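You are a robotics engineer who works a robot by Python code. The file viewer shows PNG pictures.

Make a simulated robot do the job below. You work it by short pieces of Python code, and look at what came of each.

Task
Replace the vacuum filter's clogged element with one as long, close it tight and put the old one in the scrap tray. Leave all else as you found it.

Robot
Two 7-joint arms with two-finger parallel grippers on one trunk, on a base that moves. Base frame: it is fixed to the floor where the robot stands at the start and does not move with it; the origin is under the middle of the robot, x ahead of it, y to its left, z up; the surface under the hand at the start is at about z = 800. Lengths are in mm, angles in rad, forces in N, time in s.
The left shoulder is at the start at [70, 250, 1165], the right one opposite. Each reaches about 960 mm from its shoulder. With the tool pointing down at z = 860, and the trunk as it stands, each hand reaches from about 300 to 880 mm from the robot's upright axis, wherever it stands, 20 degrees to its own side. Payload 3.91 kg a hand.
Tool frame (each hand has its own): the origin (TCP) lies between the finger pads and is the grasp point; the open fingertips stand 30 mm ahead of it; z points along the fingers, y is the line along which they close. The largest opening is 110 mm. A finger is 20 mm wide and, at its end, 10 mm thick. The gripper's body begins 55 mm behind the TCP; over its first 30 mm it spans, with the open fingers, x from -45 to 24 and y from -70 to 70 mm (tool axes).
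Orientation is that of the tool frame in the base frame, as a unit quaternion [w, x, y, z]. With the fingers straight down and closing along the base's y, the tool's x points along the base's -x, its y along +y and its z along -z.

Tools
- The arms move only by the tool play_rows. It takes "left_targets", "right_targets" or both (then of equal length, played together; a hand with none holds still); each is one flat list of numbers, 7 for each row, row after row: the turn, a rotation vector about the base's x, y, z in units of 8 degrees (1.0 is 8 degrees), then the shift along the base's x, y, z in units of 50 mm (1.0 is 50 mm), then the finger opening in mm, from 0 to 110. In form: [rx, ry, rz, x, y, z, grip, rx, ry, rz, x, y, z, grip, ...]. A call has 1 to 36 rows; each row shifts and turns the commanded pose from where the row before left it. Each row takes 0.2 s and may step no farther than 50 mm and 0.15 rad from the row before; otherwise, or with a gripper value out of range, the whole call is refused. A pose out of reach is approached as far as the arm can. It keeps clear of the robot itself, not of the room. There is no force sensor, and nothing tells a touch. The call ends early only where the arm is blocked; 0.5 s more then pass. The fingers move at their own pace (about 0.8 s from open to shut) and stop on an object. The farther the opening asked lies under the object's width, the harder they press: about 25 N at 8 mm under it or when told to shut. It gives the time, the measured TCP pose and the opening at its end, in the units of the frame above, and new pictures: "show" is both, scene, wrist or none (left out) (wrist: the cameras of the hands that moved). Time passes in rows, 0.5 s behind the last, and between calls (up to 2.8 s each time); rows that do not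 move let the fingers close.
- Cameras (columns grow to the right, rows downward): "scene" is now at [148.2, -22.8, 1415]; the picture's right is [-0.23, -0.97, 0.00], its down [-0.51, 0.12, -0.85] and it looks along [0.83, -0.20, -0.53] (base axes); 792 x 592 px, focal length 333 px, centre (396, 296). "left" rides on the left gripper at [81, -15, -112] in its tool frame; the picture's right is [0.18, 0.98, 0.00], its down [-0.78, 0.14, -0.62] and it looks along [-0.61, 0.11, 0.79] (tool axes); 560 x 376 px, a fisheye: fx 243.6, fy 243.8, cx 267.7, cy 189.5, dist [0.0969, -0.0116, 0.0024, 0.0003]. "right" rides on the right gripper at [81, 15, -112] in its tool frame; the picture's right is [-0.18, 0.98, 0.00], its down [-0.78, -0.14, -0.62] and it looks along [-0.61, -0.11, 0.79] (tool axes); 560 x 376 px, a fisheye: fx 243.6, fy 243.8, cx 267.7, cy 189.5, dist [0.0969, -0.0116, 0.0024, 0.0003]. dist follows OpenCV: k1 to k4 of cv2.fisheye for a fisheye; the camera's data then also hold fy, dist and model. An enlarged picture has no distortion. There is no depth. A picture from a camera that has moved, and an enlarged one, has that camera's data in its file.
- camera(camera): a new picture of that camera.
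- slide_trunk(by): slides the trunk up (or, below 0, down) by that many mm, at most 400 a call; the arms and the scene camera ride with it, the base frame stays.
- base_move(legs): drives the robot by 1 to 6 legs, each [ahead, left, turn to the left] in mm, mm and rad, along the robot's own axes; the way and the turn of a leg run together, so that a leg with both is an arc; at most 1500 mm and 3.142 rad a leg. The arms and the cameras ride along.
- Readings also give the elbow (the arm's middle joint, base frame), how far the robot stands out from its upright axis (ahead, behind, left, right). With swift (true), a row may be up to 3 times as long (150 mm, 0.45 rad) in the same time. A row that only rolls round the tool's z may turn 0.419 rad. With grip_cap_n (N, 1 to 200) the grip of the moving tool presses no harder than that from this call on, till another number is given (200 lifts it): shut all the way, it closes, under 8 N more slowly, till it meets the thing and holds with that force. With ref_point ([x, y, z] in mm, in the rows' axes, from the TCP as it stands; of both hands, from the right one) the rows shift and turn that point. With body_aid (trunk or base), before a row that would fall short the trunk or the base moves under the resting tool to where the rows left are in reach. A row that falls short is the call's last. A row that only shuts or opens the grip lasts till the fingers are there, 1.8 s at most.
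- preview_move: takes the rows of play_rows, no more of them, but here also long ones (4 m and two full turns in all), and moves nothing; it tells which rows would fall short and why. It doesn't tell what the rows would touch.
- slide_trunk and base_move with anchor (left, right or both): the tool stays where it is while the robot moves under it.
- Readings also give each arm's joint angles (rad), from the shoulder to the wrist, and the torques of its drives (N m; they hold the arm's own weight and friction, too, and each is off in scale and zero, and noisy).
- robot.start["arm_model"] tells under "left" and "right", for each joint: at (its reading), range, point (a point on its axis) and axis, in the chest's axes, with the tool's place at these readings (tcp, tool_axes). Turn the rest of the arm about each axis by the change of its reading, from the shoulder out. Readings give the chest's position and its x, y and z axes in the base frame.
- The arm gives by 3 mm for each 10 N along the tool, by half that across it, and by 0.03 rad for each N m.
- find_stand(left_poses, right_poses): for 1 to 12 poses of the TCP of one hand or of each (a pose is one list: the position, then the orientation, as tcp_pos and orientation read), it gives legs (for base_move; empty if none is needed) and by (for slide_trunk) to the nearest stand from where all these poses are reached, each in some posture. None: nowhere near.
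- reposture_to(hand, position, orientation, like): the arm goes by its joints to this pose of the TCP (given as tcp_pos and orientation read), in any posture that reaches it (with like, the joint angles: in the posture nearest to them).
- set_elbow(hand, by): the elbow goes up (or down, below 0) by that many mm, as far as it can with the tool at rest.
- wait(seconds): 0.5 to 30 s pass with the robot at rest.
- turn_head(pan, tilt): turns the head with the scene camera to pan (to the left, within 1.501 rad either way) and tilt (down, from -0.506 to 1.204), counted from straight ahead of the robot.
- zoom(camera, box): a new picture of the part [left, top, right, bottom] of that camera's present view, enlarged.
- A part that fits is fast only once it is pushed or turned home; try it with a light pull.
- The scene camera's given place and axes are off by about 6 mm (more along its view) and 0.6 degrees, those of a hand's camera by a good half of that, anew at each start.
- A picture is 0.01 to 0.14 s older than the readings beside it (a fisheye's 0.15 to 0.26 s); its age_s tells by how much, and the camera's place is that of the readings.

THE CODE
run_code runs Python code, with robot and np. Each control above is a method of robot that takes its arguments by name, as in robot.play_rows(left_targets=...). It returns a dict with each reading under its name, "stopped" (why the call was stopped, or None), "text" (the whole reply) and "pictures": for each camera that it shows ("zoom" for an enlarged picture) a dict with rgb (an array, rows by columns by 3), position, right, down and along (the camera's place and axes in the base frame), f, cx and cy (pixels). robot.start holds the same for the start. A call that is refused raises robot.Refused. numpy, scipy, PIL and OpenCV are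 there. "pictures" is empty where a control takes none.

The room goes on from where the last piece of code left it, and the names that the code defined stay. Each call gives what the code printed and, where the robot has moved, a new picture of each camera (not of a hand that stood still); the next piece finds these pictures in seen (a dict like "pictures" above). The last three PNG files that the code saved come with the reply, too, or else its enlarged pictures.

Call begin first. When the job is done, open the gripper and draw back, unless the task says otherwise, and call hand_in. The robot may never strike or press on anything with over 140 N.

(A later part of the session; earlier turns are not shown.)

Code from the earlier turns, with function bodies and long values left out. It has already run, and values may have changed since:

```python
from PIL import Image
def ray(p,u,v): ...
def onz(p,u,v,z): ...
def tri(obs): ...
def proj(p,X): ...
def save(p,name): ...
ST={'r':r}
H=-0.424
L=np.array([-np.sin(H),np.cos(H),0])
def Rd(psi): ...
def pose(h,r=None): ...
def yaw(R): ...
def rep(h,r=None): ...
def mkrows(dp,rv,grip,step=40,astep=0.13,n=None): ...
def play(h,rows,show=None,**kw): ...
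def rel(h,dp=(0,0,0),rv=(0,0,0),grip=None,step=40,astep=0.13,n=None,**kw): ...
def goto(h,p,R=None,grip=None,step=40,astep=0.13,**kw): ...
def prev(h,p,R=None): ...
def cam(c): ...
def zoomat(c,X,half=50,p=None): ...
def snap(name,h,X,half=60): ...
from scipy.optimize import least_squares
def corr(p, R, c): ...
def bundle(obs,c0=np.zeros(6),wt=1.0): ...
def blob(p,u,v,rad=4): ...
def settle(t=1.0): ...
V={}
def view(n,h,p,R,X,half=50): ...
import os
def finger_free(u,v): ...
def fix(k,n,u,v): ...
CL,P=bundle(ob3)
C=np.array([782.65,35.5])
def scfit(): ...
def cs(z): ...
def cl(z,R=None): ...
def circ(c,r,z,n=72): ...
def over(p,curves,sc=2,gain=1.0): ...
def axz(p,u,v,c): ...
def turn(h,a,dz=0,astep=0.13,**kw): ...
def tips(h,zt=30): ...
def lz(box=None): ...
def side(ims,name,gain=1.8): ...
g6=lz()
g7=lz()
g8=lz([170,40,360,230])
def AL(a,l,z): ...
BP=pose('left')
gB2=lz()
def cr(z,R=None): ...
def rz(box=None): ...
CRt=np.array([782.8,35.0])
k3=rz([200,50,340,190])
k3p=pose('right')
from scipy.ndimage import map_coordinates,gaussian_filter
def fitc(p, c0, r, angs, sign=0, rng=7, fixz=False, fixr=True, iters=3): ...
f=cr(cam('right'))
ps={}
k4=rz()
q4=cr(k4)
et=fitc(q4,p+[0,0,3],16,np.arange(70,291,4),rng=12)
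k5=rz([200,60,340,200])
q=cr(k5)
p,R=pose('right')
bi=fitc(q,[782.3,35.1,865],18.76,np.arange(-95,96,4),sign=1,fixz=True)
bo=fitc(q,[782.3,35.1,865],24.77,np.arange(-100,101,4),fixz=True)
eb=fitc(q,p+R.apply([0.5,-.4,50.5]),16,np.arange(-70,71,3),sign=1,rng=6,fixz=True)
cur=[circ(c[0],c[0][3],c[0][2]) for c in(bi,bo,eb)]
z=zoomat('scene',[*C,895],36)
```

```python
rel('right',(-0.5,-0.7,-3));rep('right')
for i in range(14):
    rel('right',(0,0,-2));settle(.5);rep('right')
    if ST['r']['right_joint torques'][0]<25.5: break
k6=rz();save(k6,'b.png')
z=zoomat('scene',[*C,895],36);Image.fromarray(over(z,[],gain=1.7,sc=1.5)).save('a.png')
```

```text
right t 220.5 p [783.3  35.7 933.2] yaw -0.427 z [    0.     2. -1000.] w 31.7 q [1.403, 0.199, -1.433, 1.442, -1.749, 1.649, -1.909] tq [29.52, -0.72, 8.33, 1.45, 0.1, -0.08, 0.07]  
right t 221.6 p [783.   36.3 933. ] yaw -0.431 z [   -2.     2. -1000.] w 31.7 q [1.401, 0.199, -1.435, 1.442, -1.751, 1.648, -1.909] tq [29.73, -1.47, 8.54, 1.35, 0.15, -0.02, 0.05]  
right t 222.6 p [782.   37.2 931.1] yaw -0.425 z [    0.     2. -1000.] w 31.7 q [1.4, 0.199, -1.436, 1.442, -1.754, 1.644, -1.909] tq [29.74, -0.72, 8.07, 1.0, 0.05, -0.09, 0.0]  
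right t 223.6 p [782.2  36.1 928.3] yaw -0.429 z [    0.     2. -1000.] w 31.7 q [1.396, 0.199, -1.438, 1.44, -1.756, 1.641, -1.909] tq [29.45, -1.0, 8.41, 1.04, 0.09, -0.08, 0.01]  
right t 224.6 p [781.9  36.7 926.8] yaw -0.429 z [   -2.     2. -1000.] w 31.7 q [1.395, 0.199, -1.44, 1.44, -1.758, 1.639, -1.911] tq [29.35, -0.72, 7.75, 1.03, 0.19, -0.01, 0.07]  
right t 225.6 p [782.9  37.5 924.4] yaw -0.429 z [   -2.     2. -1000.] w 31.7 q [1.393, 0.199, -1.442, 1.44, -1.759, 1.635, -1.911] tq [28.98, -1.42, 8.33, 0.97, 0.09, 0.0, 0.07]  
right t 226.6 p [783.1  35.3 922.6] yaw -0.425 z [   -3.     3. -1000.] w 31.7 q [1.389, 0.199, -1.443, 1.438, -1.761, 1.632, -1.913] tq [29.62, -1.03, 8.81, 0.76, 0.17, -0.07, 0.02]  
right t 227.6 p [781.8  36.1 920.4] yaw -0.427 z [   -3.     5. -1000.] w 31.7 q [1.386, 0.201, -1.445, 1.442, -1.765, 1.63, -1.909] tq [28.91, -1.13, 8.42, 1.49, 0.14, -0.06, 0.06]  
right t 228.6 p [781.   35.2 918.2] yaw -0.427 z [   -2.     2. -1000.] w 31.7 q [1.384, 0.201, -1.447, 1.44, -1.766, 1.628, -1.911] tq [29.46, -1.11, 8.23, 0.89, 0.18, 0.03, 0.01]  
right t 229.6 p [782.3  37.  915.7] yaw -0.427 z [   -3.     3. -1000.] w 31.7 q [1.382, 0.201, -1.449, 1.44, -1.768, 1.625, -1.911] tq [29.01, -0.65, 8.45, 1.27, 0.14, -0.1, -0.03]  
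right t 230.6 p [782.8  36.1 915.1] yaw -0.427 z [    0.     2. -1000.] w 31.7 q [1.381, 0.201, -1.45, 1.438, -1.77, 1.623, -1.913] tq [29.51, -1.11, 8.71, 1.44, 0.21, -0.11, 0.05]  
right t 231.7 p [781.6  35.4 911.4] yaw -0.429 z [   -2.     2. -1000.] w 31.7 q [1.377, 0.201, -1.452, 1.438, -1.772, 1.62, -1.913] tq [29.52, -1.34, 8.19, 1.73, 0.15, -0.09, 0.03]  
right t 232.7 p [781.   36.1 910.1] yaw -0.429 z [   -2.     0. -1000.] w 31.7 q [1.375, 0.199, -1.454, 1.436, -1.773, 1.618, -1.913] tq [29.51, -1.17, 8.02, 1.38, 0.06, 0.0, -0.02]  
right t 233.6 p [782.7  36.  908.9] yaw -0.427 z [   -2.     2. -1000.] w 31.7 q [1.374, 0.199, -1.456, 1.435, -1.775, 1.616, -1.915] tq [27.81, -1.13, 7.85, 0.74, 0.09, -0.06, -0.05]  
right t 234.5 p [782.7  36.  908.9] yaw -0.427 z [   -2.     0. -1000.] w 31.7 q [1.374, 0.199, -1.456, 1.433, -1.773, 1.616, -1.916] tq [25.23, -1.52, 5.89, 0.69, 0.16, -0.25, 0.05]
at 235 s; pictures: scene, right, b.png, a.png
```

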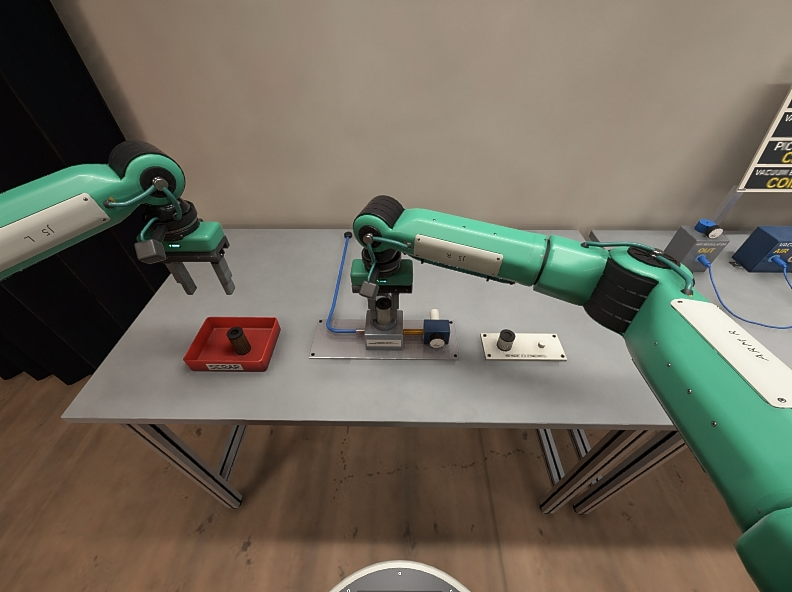

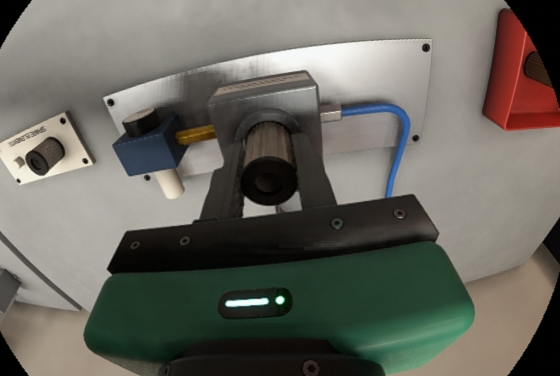

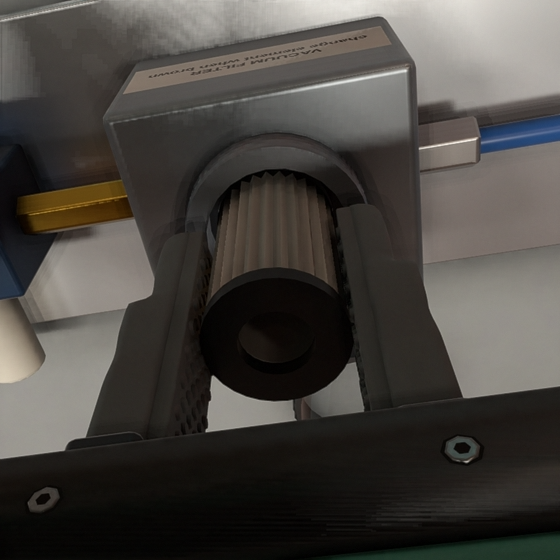

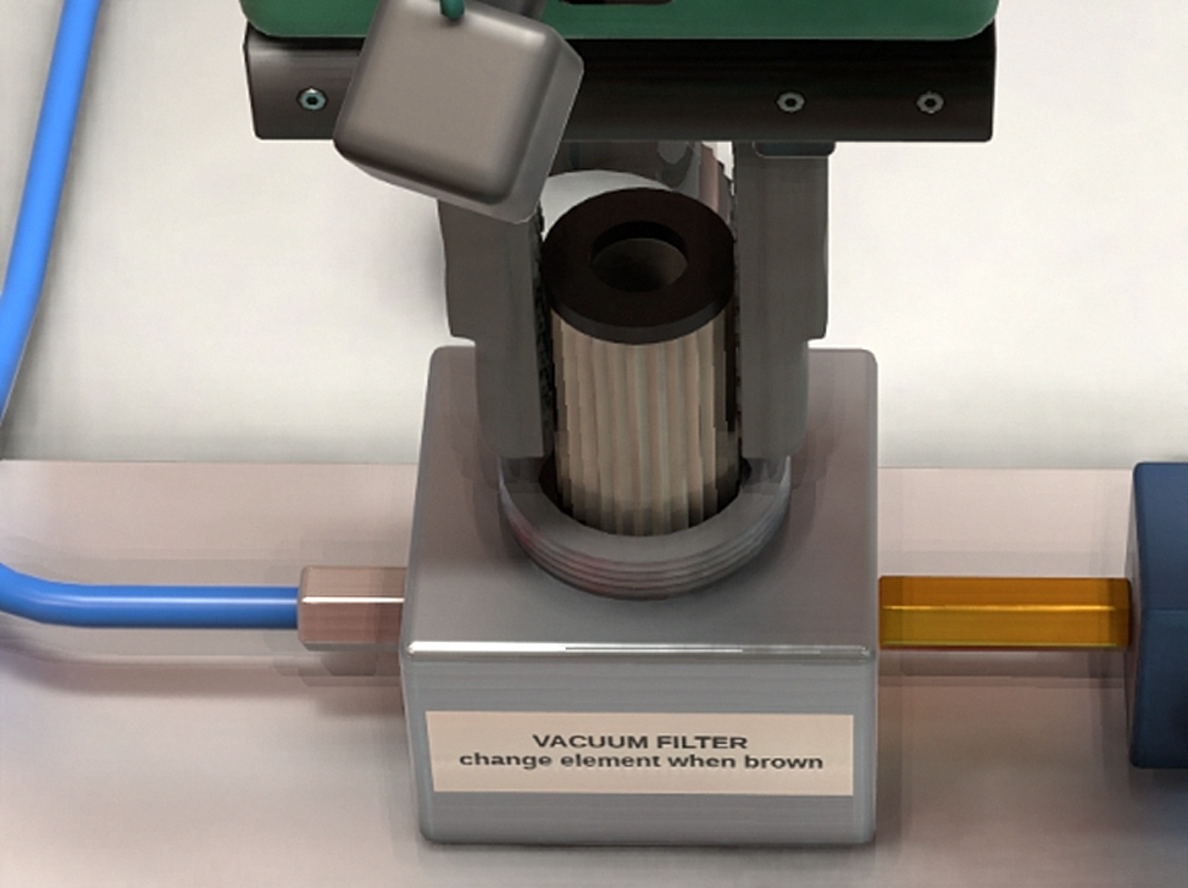

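```python
rel('right',(0,0,1.5));rel('right',grip=60);settle(.5);rep('right')
rel('right',(0,0,120),step=20);rep('right')
goto('right',[600,-290,1050],Rd(H),grip=110,step=35,grip_cap_n=200);rep('right')
goto('left',V['e0']['p'],V['e0']['R'],grip=82,step=30,grip_cap_n=200);settle(.5);goto('left',V['e0']['p'],V['e0']['R']);settle(1);rep('left')
snap('e1','left',[*C,890],60);os.remove('e1.png')
for n in('e0','e1'):
    q=cl(V[n]['z'],V[n]['R'])
    print(n,fitc(q,[*C,919.4],16,np.arange(70,291,4),sign=1,rng=10),fitc(q,[*C,871],24.77,np.arange(-100,101,4),fixz=True,rng=6))
side([V['e0']['z'],V['e1']['z']],'m.png',1.4)
z=zoomat('scene',[*C,890],45);save(z,'a.png')
```

```text
right t 236.1 p [782.9  35.7 907.9] yaw -0.425 z [   -0.    -2. -1000.] w 59.8 q [1.374, 0.197, -1.459, 1.431, -1.777, 1.614, -1.92] tq [29.0, -0.85, 8.45, 1.01, 0.12, -0.01, -0.01]  
right t 237.7 p [ 781.7   37.  1028.3] yaw -0.425 z [   -0.    -2. -1000.] w 59.8 q [1.529, 0.19, -1.363, 1.442, -1.642, 1.761, -1.899] tq [29.8, -0.72, 8.3, -0.3, 0.15, 0.02, 0.01]  
right t 241.0 p [ 600.9 -291.2 1050. ] yaw -0.423 z [    4.     1. -1000.] w 109.8 q [1.489, 1.011, -1.286, 1.787, -1.571, 1.784, -2.368] tq [22.92, 0.39, 8.24, -1.0, 0.09, 0.14, 0.13]  
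left t 246.6 p [782.9  37.4 990.8] yaw -0.429 z [   -3.     7. -1000.] w 81.4 q [1.494, 0.351, -1.419, 1.555, -1.646, 1.698, -1.957] tq [27.69, -3.18, 5.39, 1.72, 0.62, -0.11, 0.05]  
e0 (array([785.75,  33.35, 914.59,  16.  ]), np.float64(0.15700282807145344)) (array([782.48,  34.52, 871.  ,  24.77]), np.float64(0.5646614158533612))
e1 (array([785.71,  33.49, 915.66,  16.  ]), np.float64(0.13954887269178284)) (array([783.24,  34.83, 871.  ,  24.77]), np.float64(0.5136818330274329))
at 247 s; pictures: scene, right, left, m.png, a.png
```

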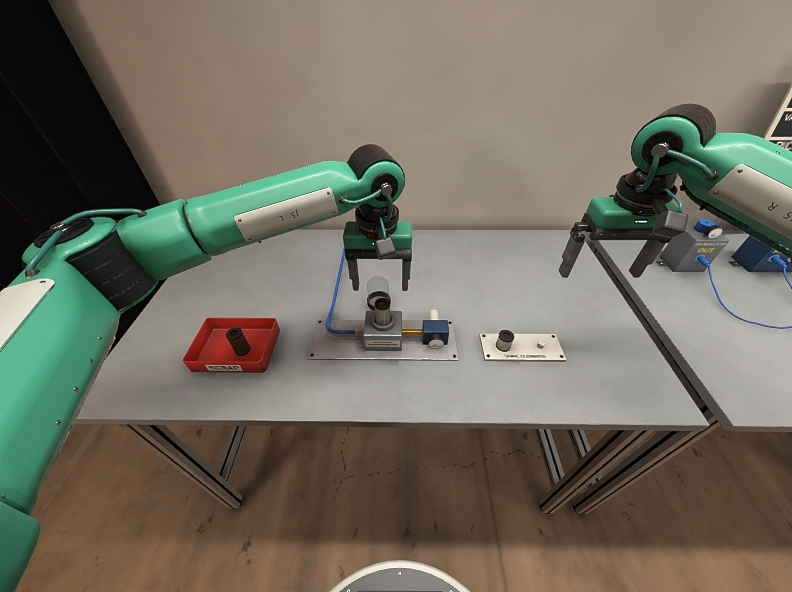

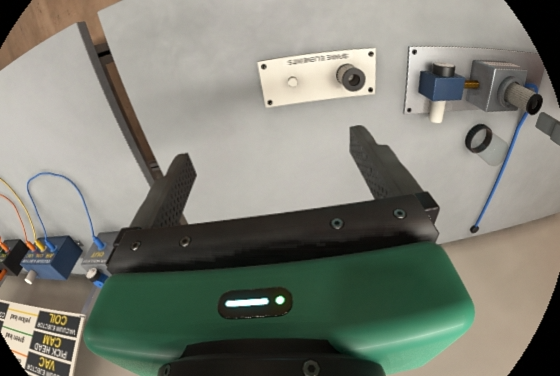

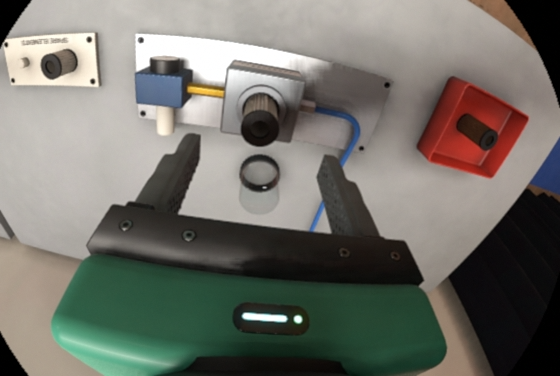

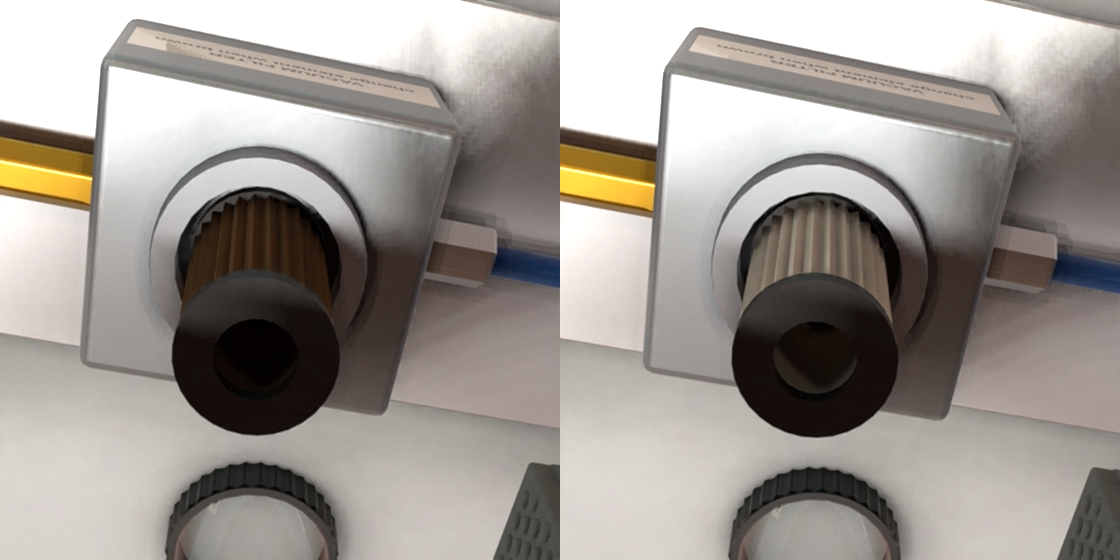

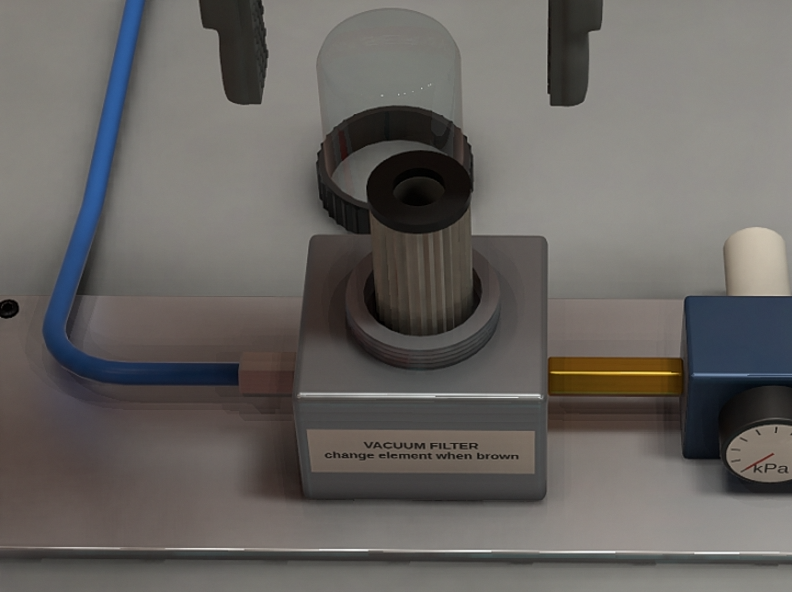

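```python
turn('left',1.6,astep=0.3)
goto('left',[*BP[0][:2],990],BP[1],step=25);settle(.5);rep('left')
goto('left',[*BP[0][:2],915],BP[1],step=25);settle(.5);rep('left')
goto('left',[*BP[0][:2],850],BP[1],step=15);settle(.5);rep('left')
goto('left',[*BP[0][:2],835],BP[1],step=5);settle(1);rep('left')
gB3=lz();side([gB2,gB3],'m.png')
d=np.abs(np.asarray(gB2['rgb']).astype(float)-np.asarray(gB3['rgb']).astype(float))
Image.fromarray(np.clip(np.stack([np.asarray(gB2['rgb']).mean(2),np.asarray(gB3['rgb']).mean(2),np.asarray(gB3['rgb']).mean(2)],2)*2.2,0,255).astype(np.uint8)).resize((1120,1120)).save('a.png')
```

```text
left t 251.5 p [895.    4.1 989.7] yaw 2.714 z [    3.     5. -1000.] w 81.4 q [1.482, 0.213, -1.347, 1.093, -1.749, 1.71, 0.85] tq [29.62, -2.82, 3.97, 3.14, 0.55, -0.19, 0.05]  
left t 253.0 p [893.7   3.4 917.1] yaw 2.712 z [   -3.    -3. -1000.] w 81.4 q [1.389, 0.215, -1.388, 1.084, -1.794, 1.609, 0.843] tq [31.58, -2.19, 3.32, 3.15, 0.48, -0.13, 0.13]  
left t 255.0 p [892.9   6.3 848.1] yaw 2.712 z [   -3.    -3. -1000.] w 81.4 q [1.309, 0.201, -1.426, 1.038, -1.838, 1.515, 0.819] tq [30.96, -3.58, 4.55, 3.9, 0.62, -0.11, -0.02]  
left t 257.0 p [894.1   3.5 834.8] yaw 2.724 z [    4.    -3. -1000.] w 81.4 q [1.295, 0.192, -1.435, 1.018, -1.85, 1.492, 0.82] tq [29.64, -3.16, 4.93, 4.19, 0.66, -0.22, 0.15]
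at 257 s; pictures: scene, left, m.png, a.png
```

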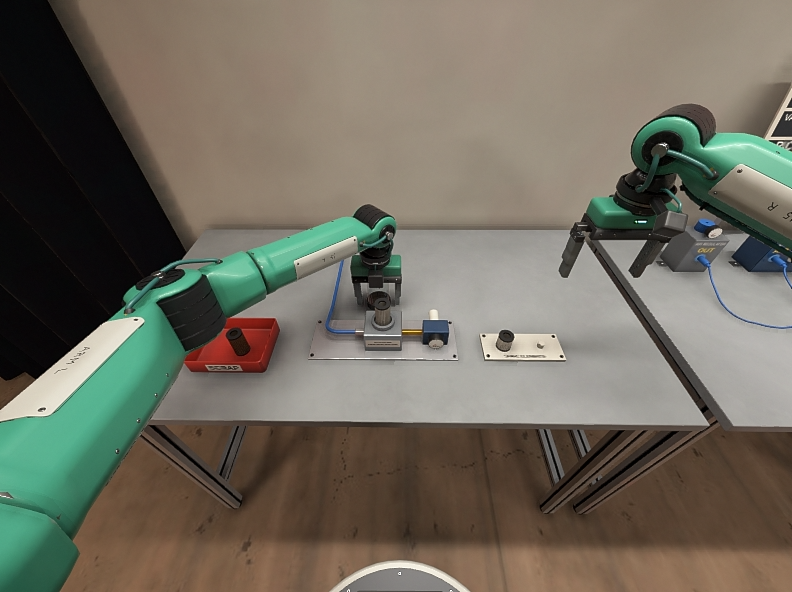

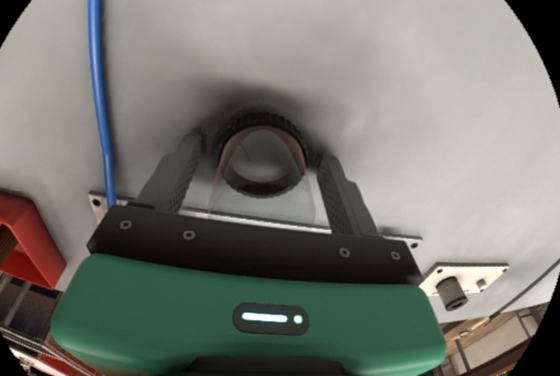

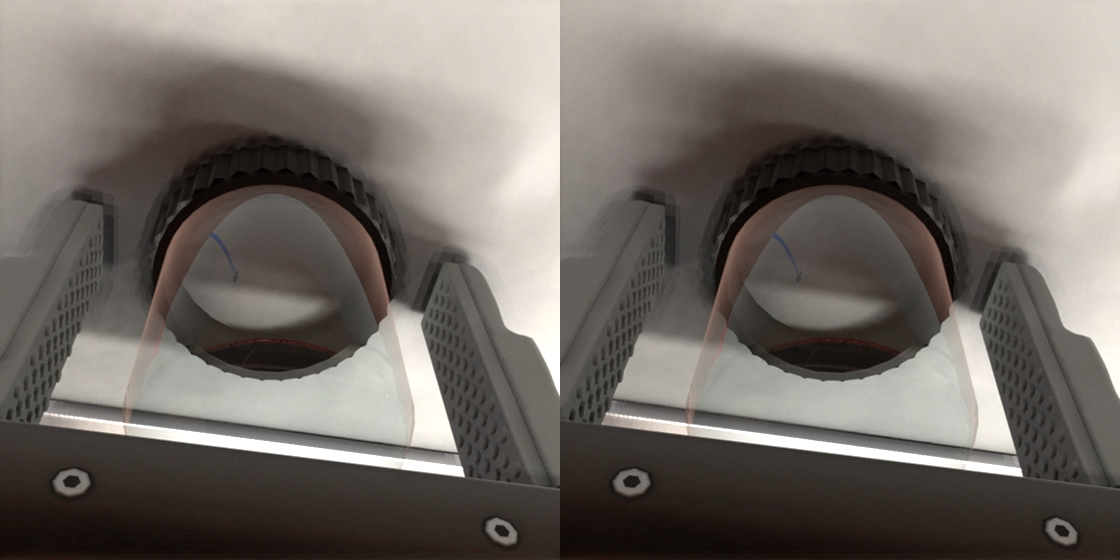

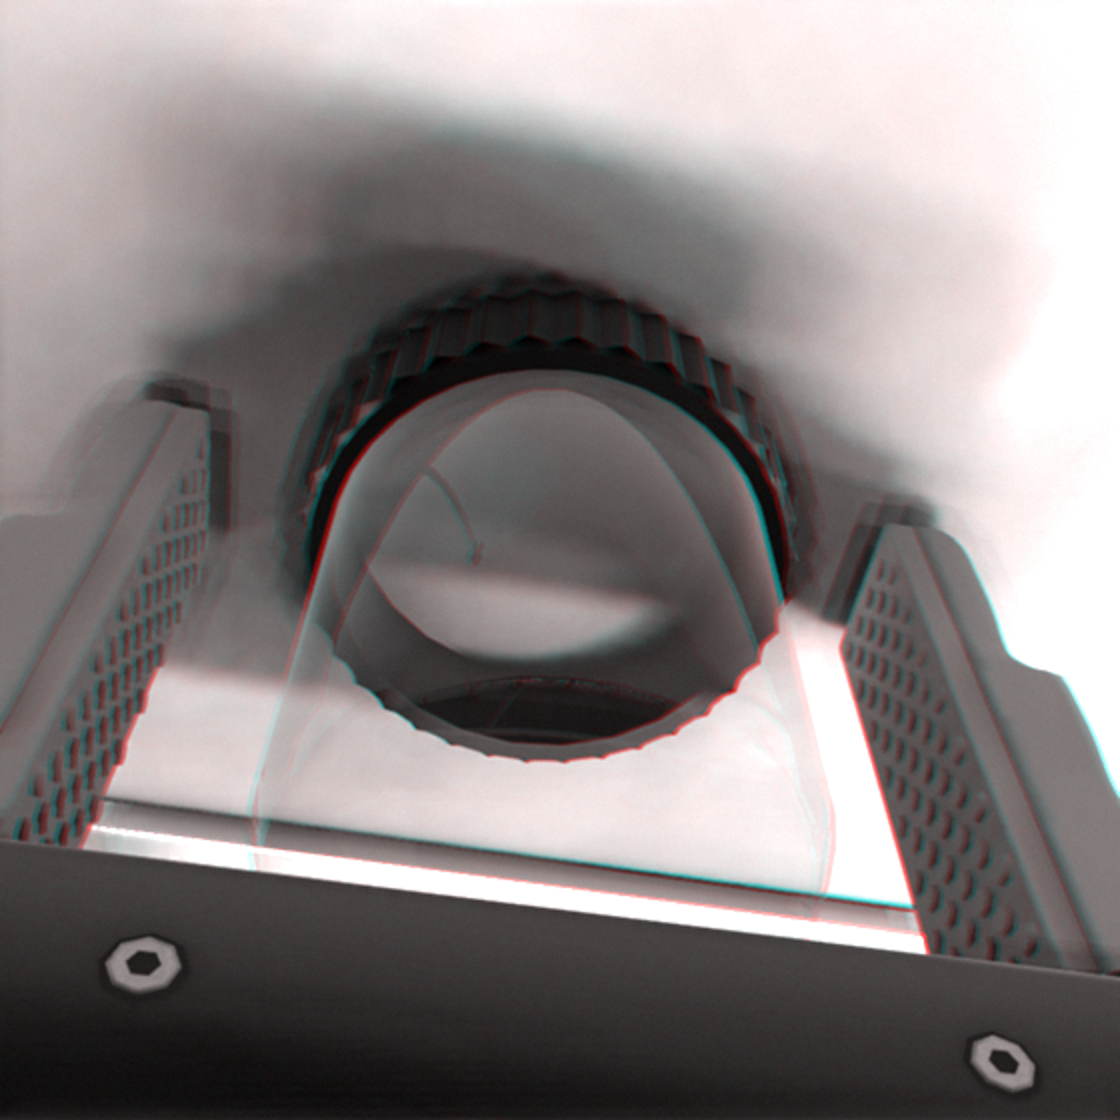

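```python
rel('left',np.array([0,0,-1.2])-0.4*L,grip=62);rel('left',grip=0,grip_cap_n=200);settle(.7);rep('left');BP2=pose('left')
rel('left',(0,0,15),step=5);rel('left',(0,0,140),step=20);rep('left')
goto('left',[783.2,36,990],Rd(4.178),step=20);settle(.5);rep('left')
goto('left',[783.2,36,968],Rd(4.178),step=10);settle(1);rep('left')
m0=lz([170,40,360,230]);side([g8,m0],'m.png',1.4)
z=zoomat('scene',[*C,910],45);save(z,'a.png')
```

```text
left t 259.2 p [893.4   4.1 833.5] yaw 2.722 z [    3.     3. -1000.] w 56.5 q [1.295, 0.188, -1.435, 1.014, -1.85, 1.494, 0.819] tq [30.22, -2.67, 3.95, 3.51, 0.49, 0.01, 0.05]  
left t 261.9 p [893.8   4.6 987.9] yaw 2.722 z [    3.     3. -1000.] w 56.5 q [1.471, 0.209, -1.333, 1.091, -1.765, 1.716, 0.857] tq [30.56, -3.01, 4.84, 2.96, 0.64, -0.07, 0.1]  
left t 265.3 p [783.4  34.8 989.7] yaw -2.106 z [    4.     0. -1000.] w 56.5 q [1.401, 0.332, -1.295, 1.559, -1.745, 1.784, 2.641] tq [28.1, -3.78, 5.69, 2.74, 0.55, -0.11, 0.07]  
left t 267.2 p [783.   37.2 969.2] yaw -2.106 z [   -1.     6. -1000.] w 56.5 q [1.375, 0.333, -1.311, 1.553, -1.763, 1.761, 2.634] tq [27.19, -2.37, 6.12, 3.16, 0.6, -0.14, 0.0]
at 267 s; pictures: scene, left, m.png, a.png
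```

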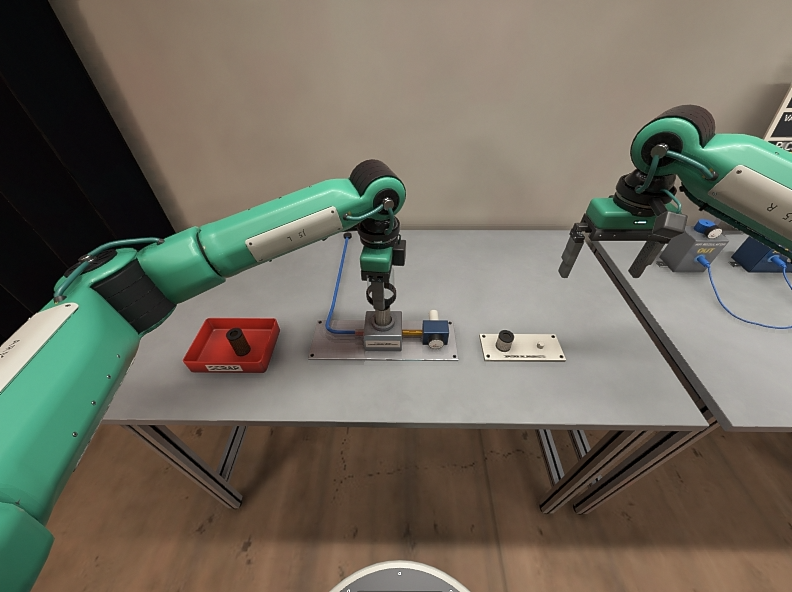

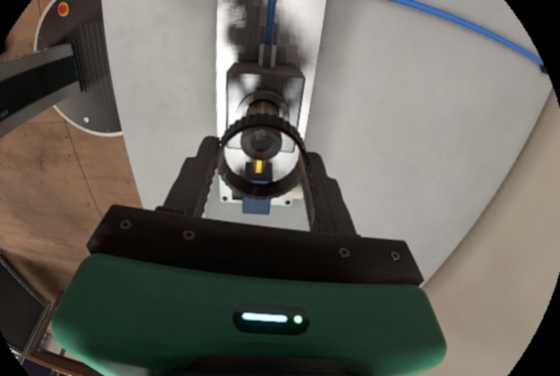

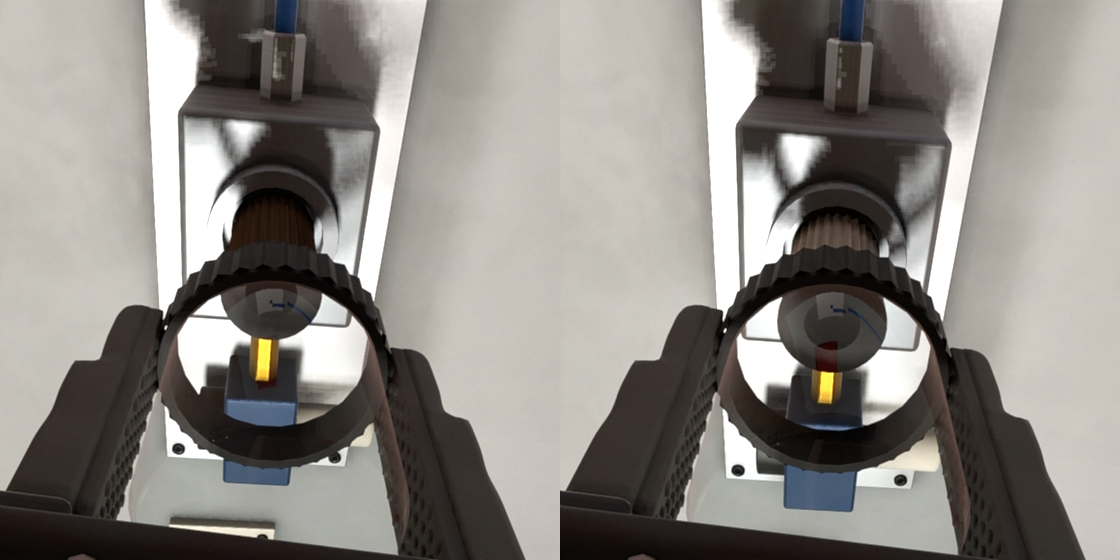

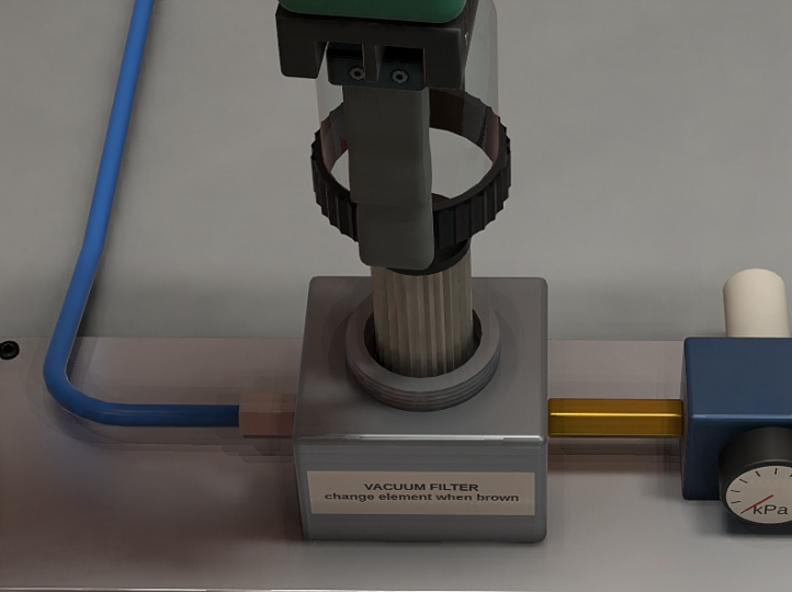

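```python
rel('left',(0.2,-0.7,-30),step=8);rep('left')
rel('left',(0,0,-29),step=6);settle(1);rep('left')
m1=lz();side([g7,m1],'m.png',1.6)
z=zoomat('scene',[*C,885],34);Image.fromarray(over(z,[],gain=1.7,sc=1.5)).save('a.png')
Image.fromarray(np.clip(np.stack([np.asarray(g7['rgb']).mean(2),np.asarray(m1['rgb']).mean(2),np.asarray(m1['rgb']).mean(2)],2)*2.2,0,255).astype(np.uint8)).resize((1120,1120)).save('b.png')
```

```text
left t 268.3 p [783.5  35.5 938.2] yaw -2.108 z [   -4.     7. -1000.] w 56.5 q [1.337, 0.335, -1.335, 1.548, -1.796, 1.723, 2.625] tq [26.99, -4.0, 6.37, 2.87, 0.56, -0.18, 0.0]  
left t 270.7 p [783.   35.9 909.7] yaw -2.106 z [   -3.     5. -1000.] w 56.5 q [1.3, 0.337, -1.358, 1.538, -1.831, 1.682, 2.616] tq [27.3, -2.73, 5.93, 3.79, 0.57, -0.12, 0.03]
at 271 s; pictures: scene, left, m.png, a.png, b.png
```

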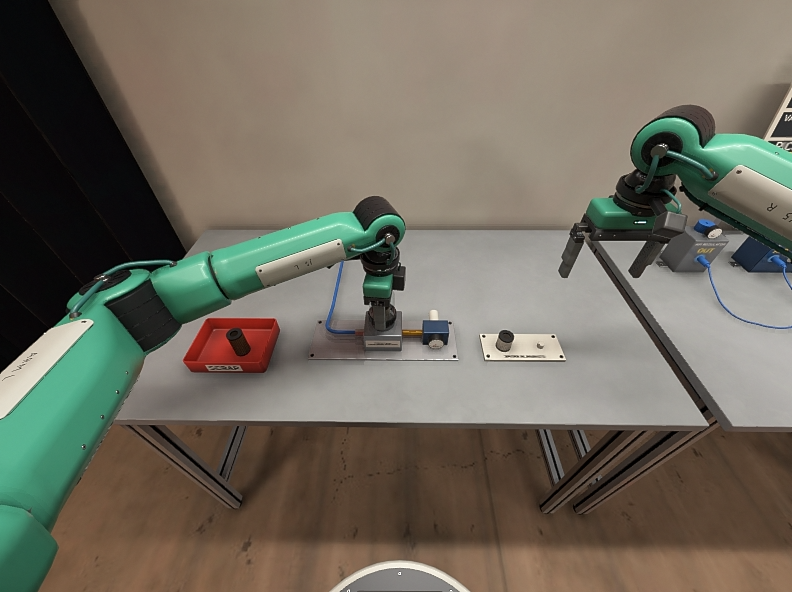

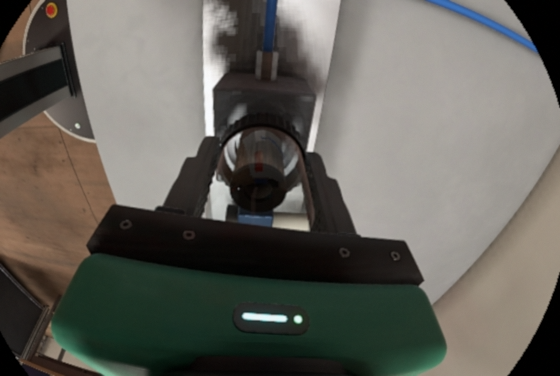

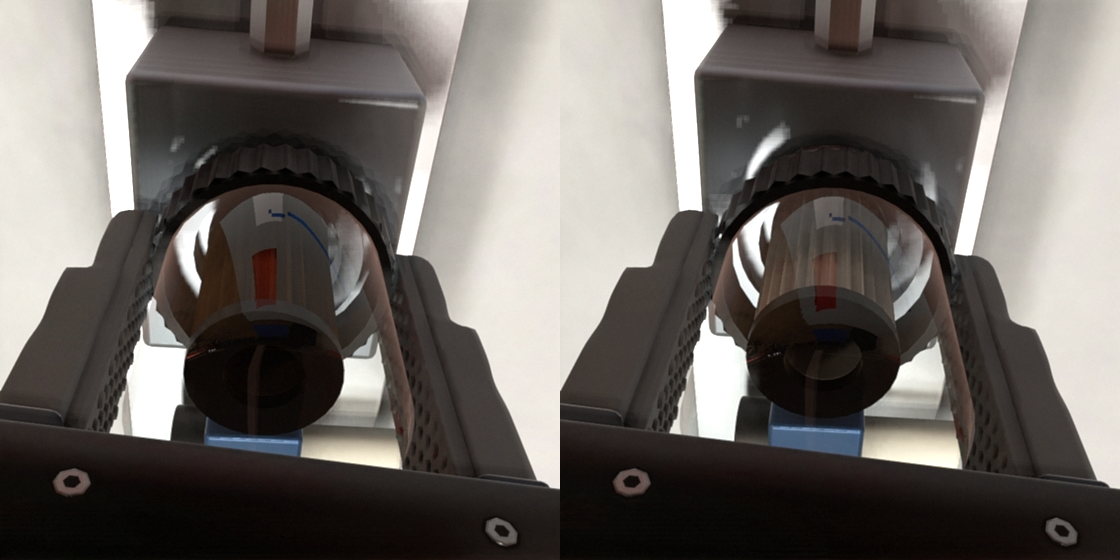

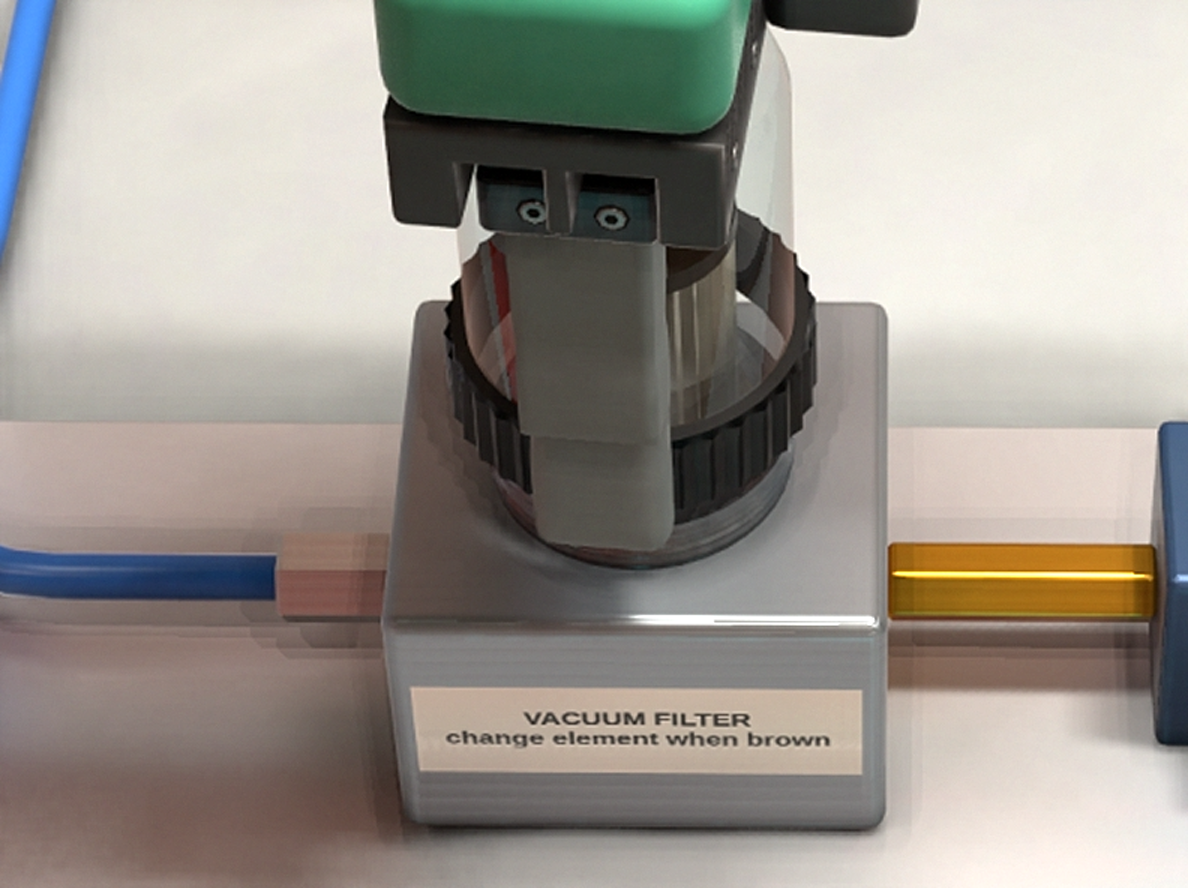

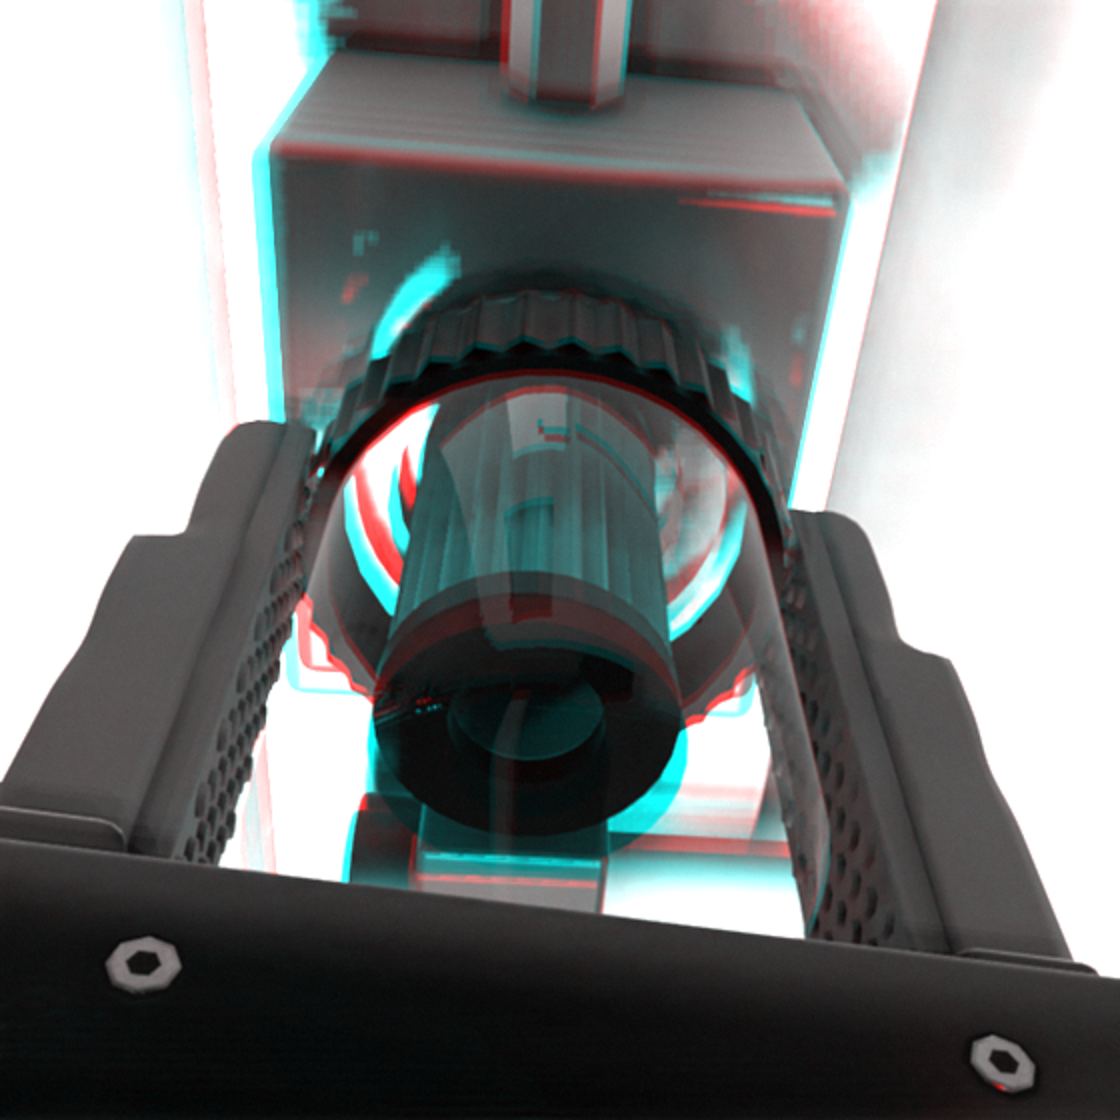

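```python
rel('left',(0,0,-3));rep('left')
for i in range(10):
    rel('left',(0,0,-1.5));settle(.5);rep('left')
    if ST['r']['left_joint torques'][0]<24.3: break
m2=lz();side([g6,m2],'m.png',1.6)
z=zoomat('scene',[*C,885],34);Image.fromarray(over(z,[],gain=1.7,sc=1.5)).save('a.png')
```

```text
left t 271.3 p [783.   36.3 908. ] yaw -2.106 z [   -3.     5. -1000.] w 56.5 q [1.299, 0.337, -1.36, 1.536, -1.833, 1.679, 2.615] tq [26.39, -2.47, 5.83, 3.54, 0.41, -0.17, 0.01]  
left t 272.2 p [783.5  35.8 906.1] yaw -2.106 z [   -3.     5. -1000.] w 56.5 q [1.295, 0.337, -1.361, 1.536, -1.836, 1.676, 2.613] tq [27.16, -2.41, 6.37, 4.26, 0.57, -0.09, 0.17]  
left t 273.2 p [783.4  35.9 905.5] yaw -2.106 z [   -3.     5. -1000.] w 56.5 q [1.293, 0.337, -1.363, 1.534, -1.838, 1.674, 2.613] tq [26.98, -3.32, 5.62, 2.97, 0.64, -0.26, -0.02]  
left t 274.2 p [783.4  36.4 903. ] yaw -2.106 z [   -6.     6. -1000.] w 56.5 q [1.292, 0.337, -1.363, 1.534, -1.838, 1.672, 2.611] tq [26.4, -3.5, 5.5, 3.46, 0.62, -0.12, 0.03]  
left t 275.1 p [783.5  36.5 902.9] yaw -2.106 z [   -5.     1. -1000.] w 56.5 q [1.292, 0.337, -1.363, 1.532, -1.836, 1.67, 2.609] tq [25.17, -2.31, 4.59, 2.01, 0.49, -0.2, 0.08]  
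left t 276.0 p [783.5  36.4 902.9] yaw -2.106 z [   -7.     1. -1000.] w 56.5 q [1.29, 0.337, -1.361, 1.531, -1.836, 1.67, 2.608] tq [23.11, -2.74, 3.99, 3.75, 0.44, -0.23, -0.01]
at 276 s; pictures: scene, left, m.png, a.png
```

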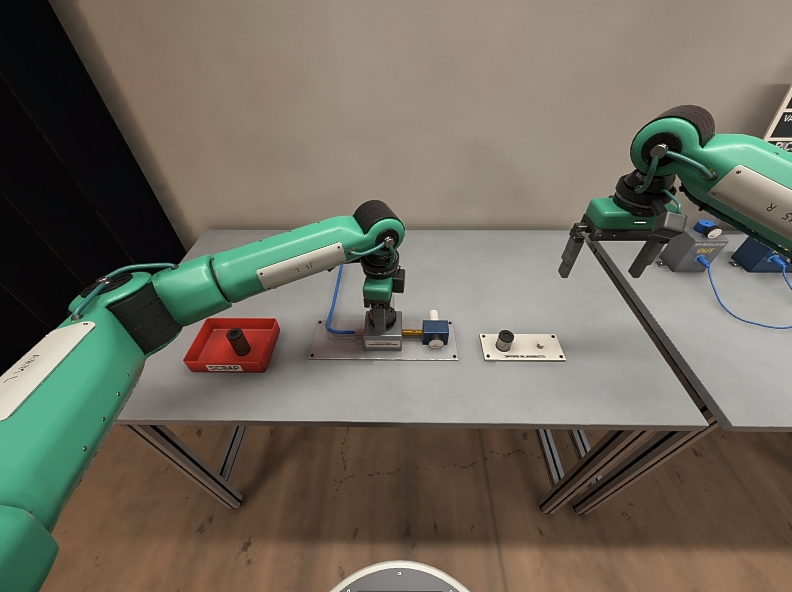

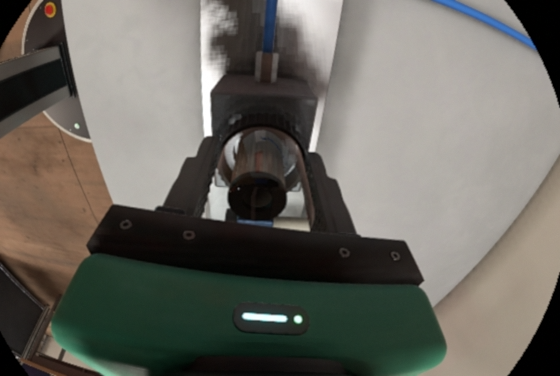

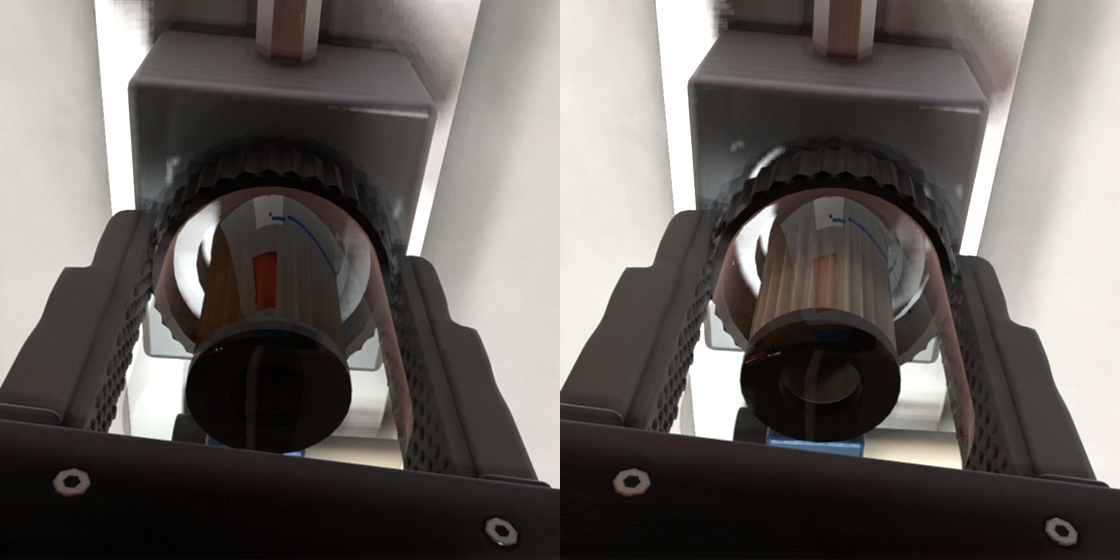

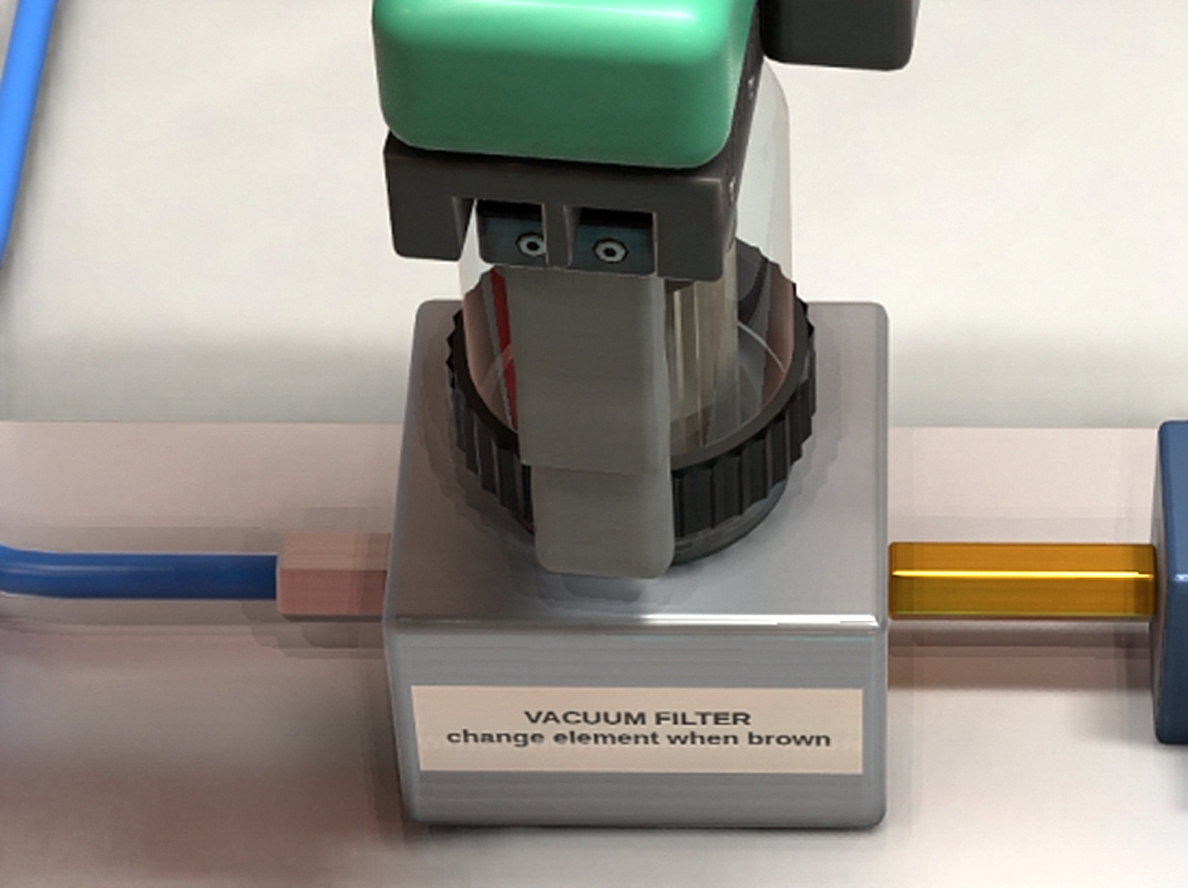

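```python
rel('left',(0,0,4));rep('left')
rel('left',(-1.2,0.6,0));settle(.5);rep('left');m3=lz()
for i in range(8):
    rel('left',(0,0,-1.5));settle(.5);rep('left')
    if ST['r']['left_joint torques'][0]<24.3: break
m4=lz();side([g6,m3,m4],'m.png',1.6)
z=zoomat('scene',[*C,885],34);Image.fromarray(over(z,[],gain=1.7,sc=1.5)).save('a.png')
```

```text
left t 276.7 p [783.1  34.9 904.2] yaw -2.106 z [   -4.     7. -1000.] w 56.5 q [1.293, 0.333, -1.363, 1.532, -1.838, 1.674, 2.615] tq [27.86, -2.58, 5.88, 3.32, 0.65, -0.04, -0.01]  
left t 277.6 p [783.3  35.3 904.7] yaw -2.106 z [   -4.     7. -1000.] w 56.5 q [1.293, 0.335, -1.363, 1.536, -1.838, 1.674, 2.615] tq [27.76, -3.22, 5.34, 4.28, 0.57, -0.2, 0.07]  
left t 278.7 p [783.1  37.1 902.6] yaw -2.106 z [   -6.     6. -1000.] w 56.5 q [1.292, 0.339, -1.363, 1.536, -1.84, 1.672, 2.615] tq [26.26, -2.87, 4.98, 4.33, 0.55, -0.18, 0.04]  
left t 279.8 p [783.1  36.6 902.5] yaw -2.106 z [   -4.     7. -1000.] w 56.5 q [1.29, 0.337, -1.365, 1.534, -1.841, 1.67, 2.613] tq [27.01, -2.15, 6.52, 4.08, 0.64, -0.17, 0.13]  
left t 280.8 p [783.4  36.3 900. ] yaw -2.106 z [   -4.     7. -1000.] w 56.5 q [1.288, 0.337, -1.367, 1.534, -1.843, 1.669, 2.613] tq [27.1, -3.7, 5.79, 3.91, 0.53, -0.12, 0.1]  
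left t 282.0 p [782.4  35.9 897.6] yaw -2.106 z [   -4.     7. -1000.] w 56.5 q [1.285, 0.335, -1.368, 1.534, -1.847, 1.665, 2.613] tq [27.15, -3.07, 6.68, 2.95, 0.55, 0.07, 0.12]  
left t 282.8 p [782.4  35.9 897.6] yaw -2.106 z [   -4.     7. -1000.] w 56.5 q [1.285, 0.335, -1.368, 1.532, -1.847, 1.665, 2.613] tq [25.36, -1.52, 3.99, 2.73, 0.53, -0.03, 0.17]  
left t 283.7 p [782.4  35.9 897.6] yaw -2.106 z [   -4.     7. -1000.] w 56.5 q [1.285, 0.335, -1.368, 1.531, -1.847, 1.665, 2.611] tq [23.45, -2.32, 3.44, 2.89, 0.57, -0.37, 0.0]
at 284 s; pictures: scene, left, m.png, a.png
```

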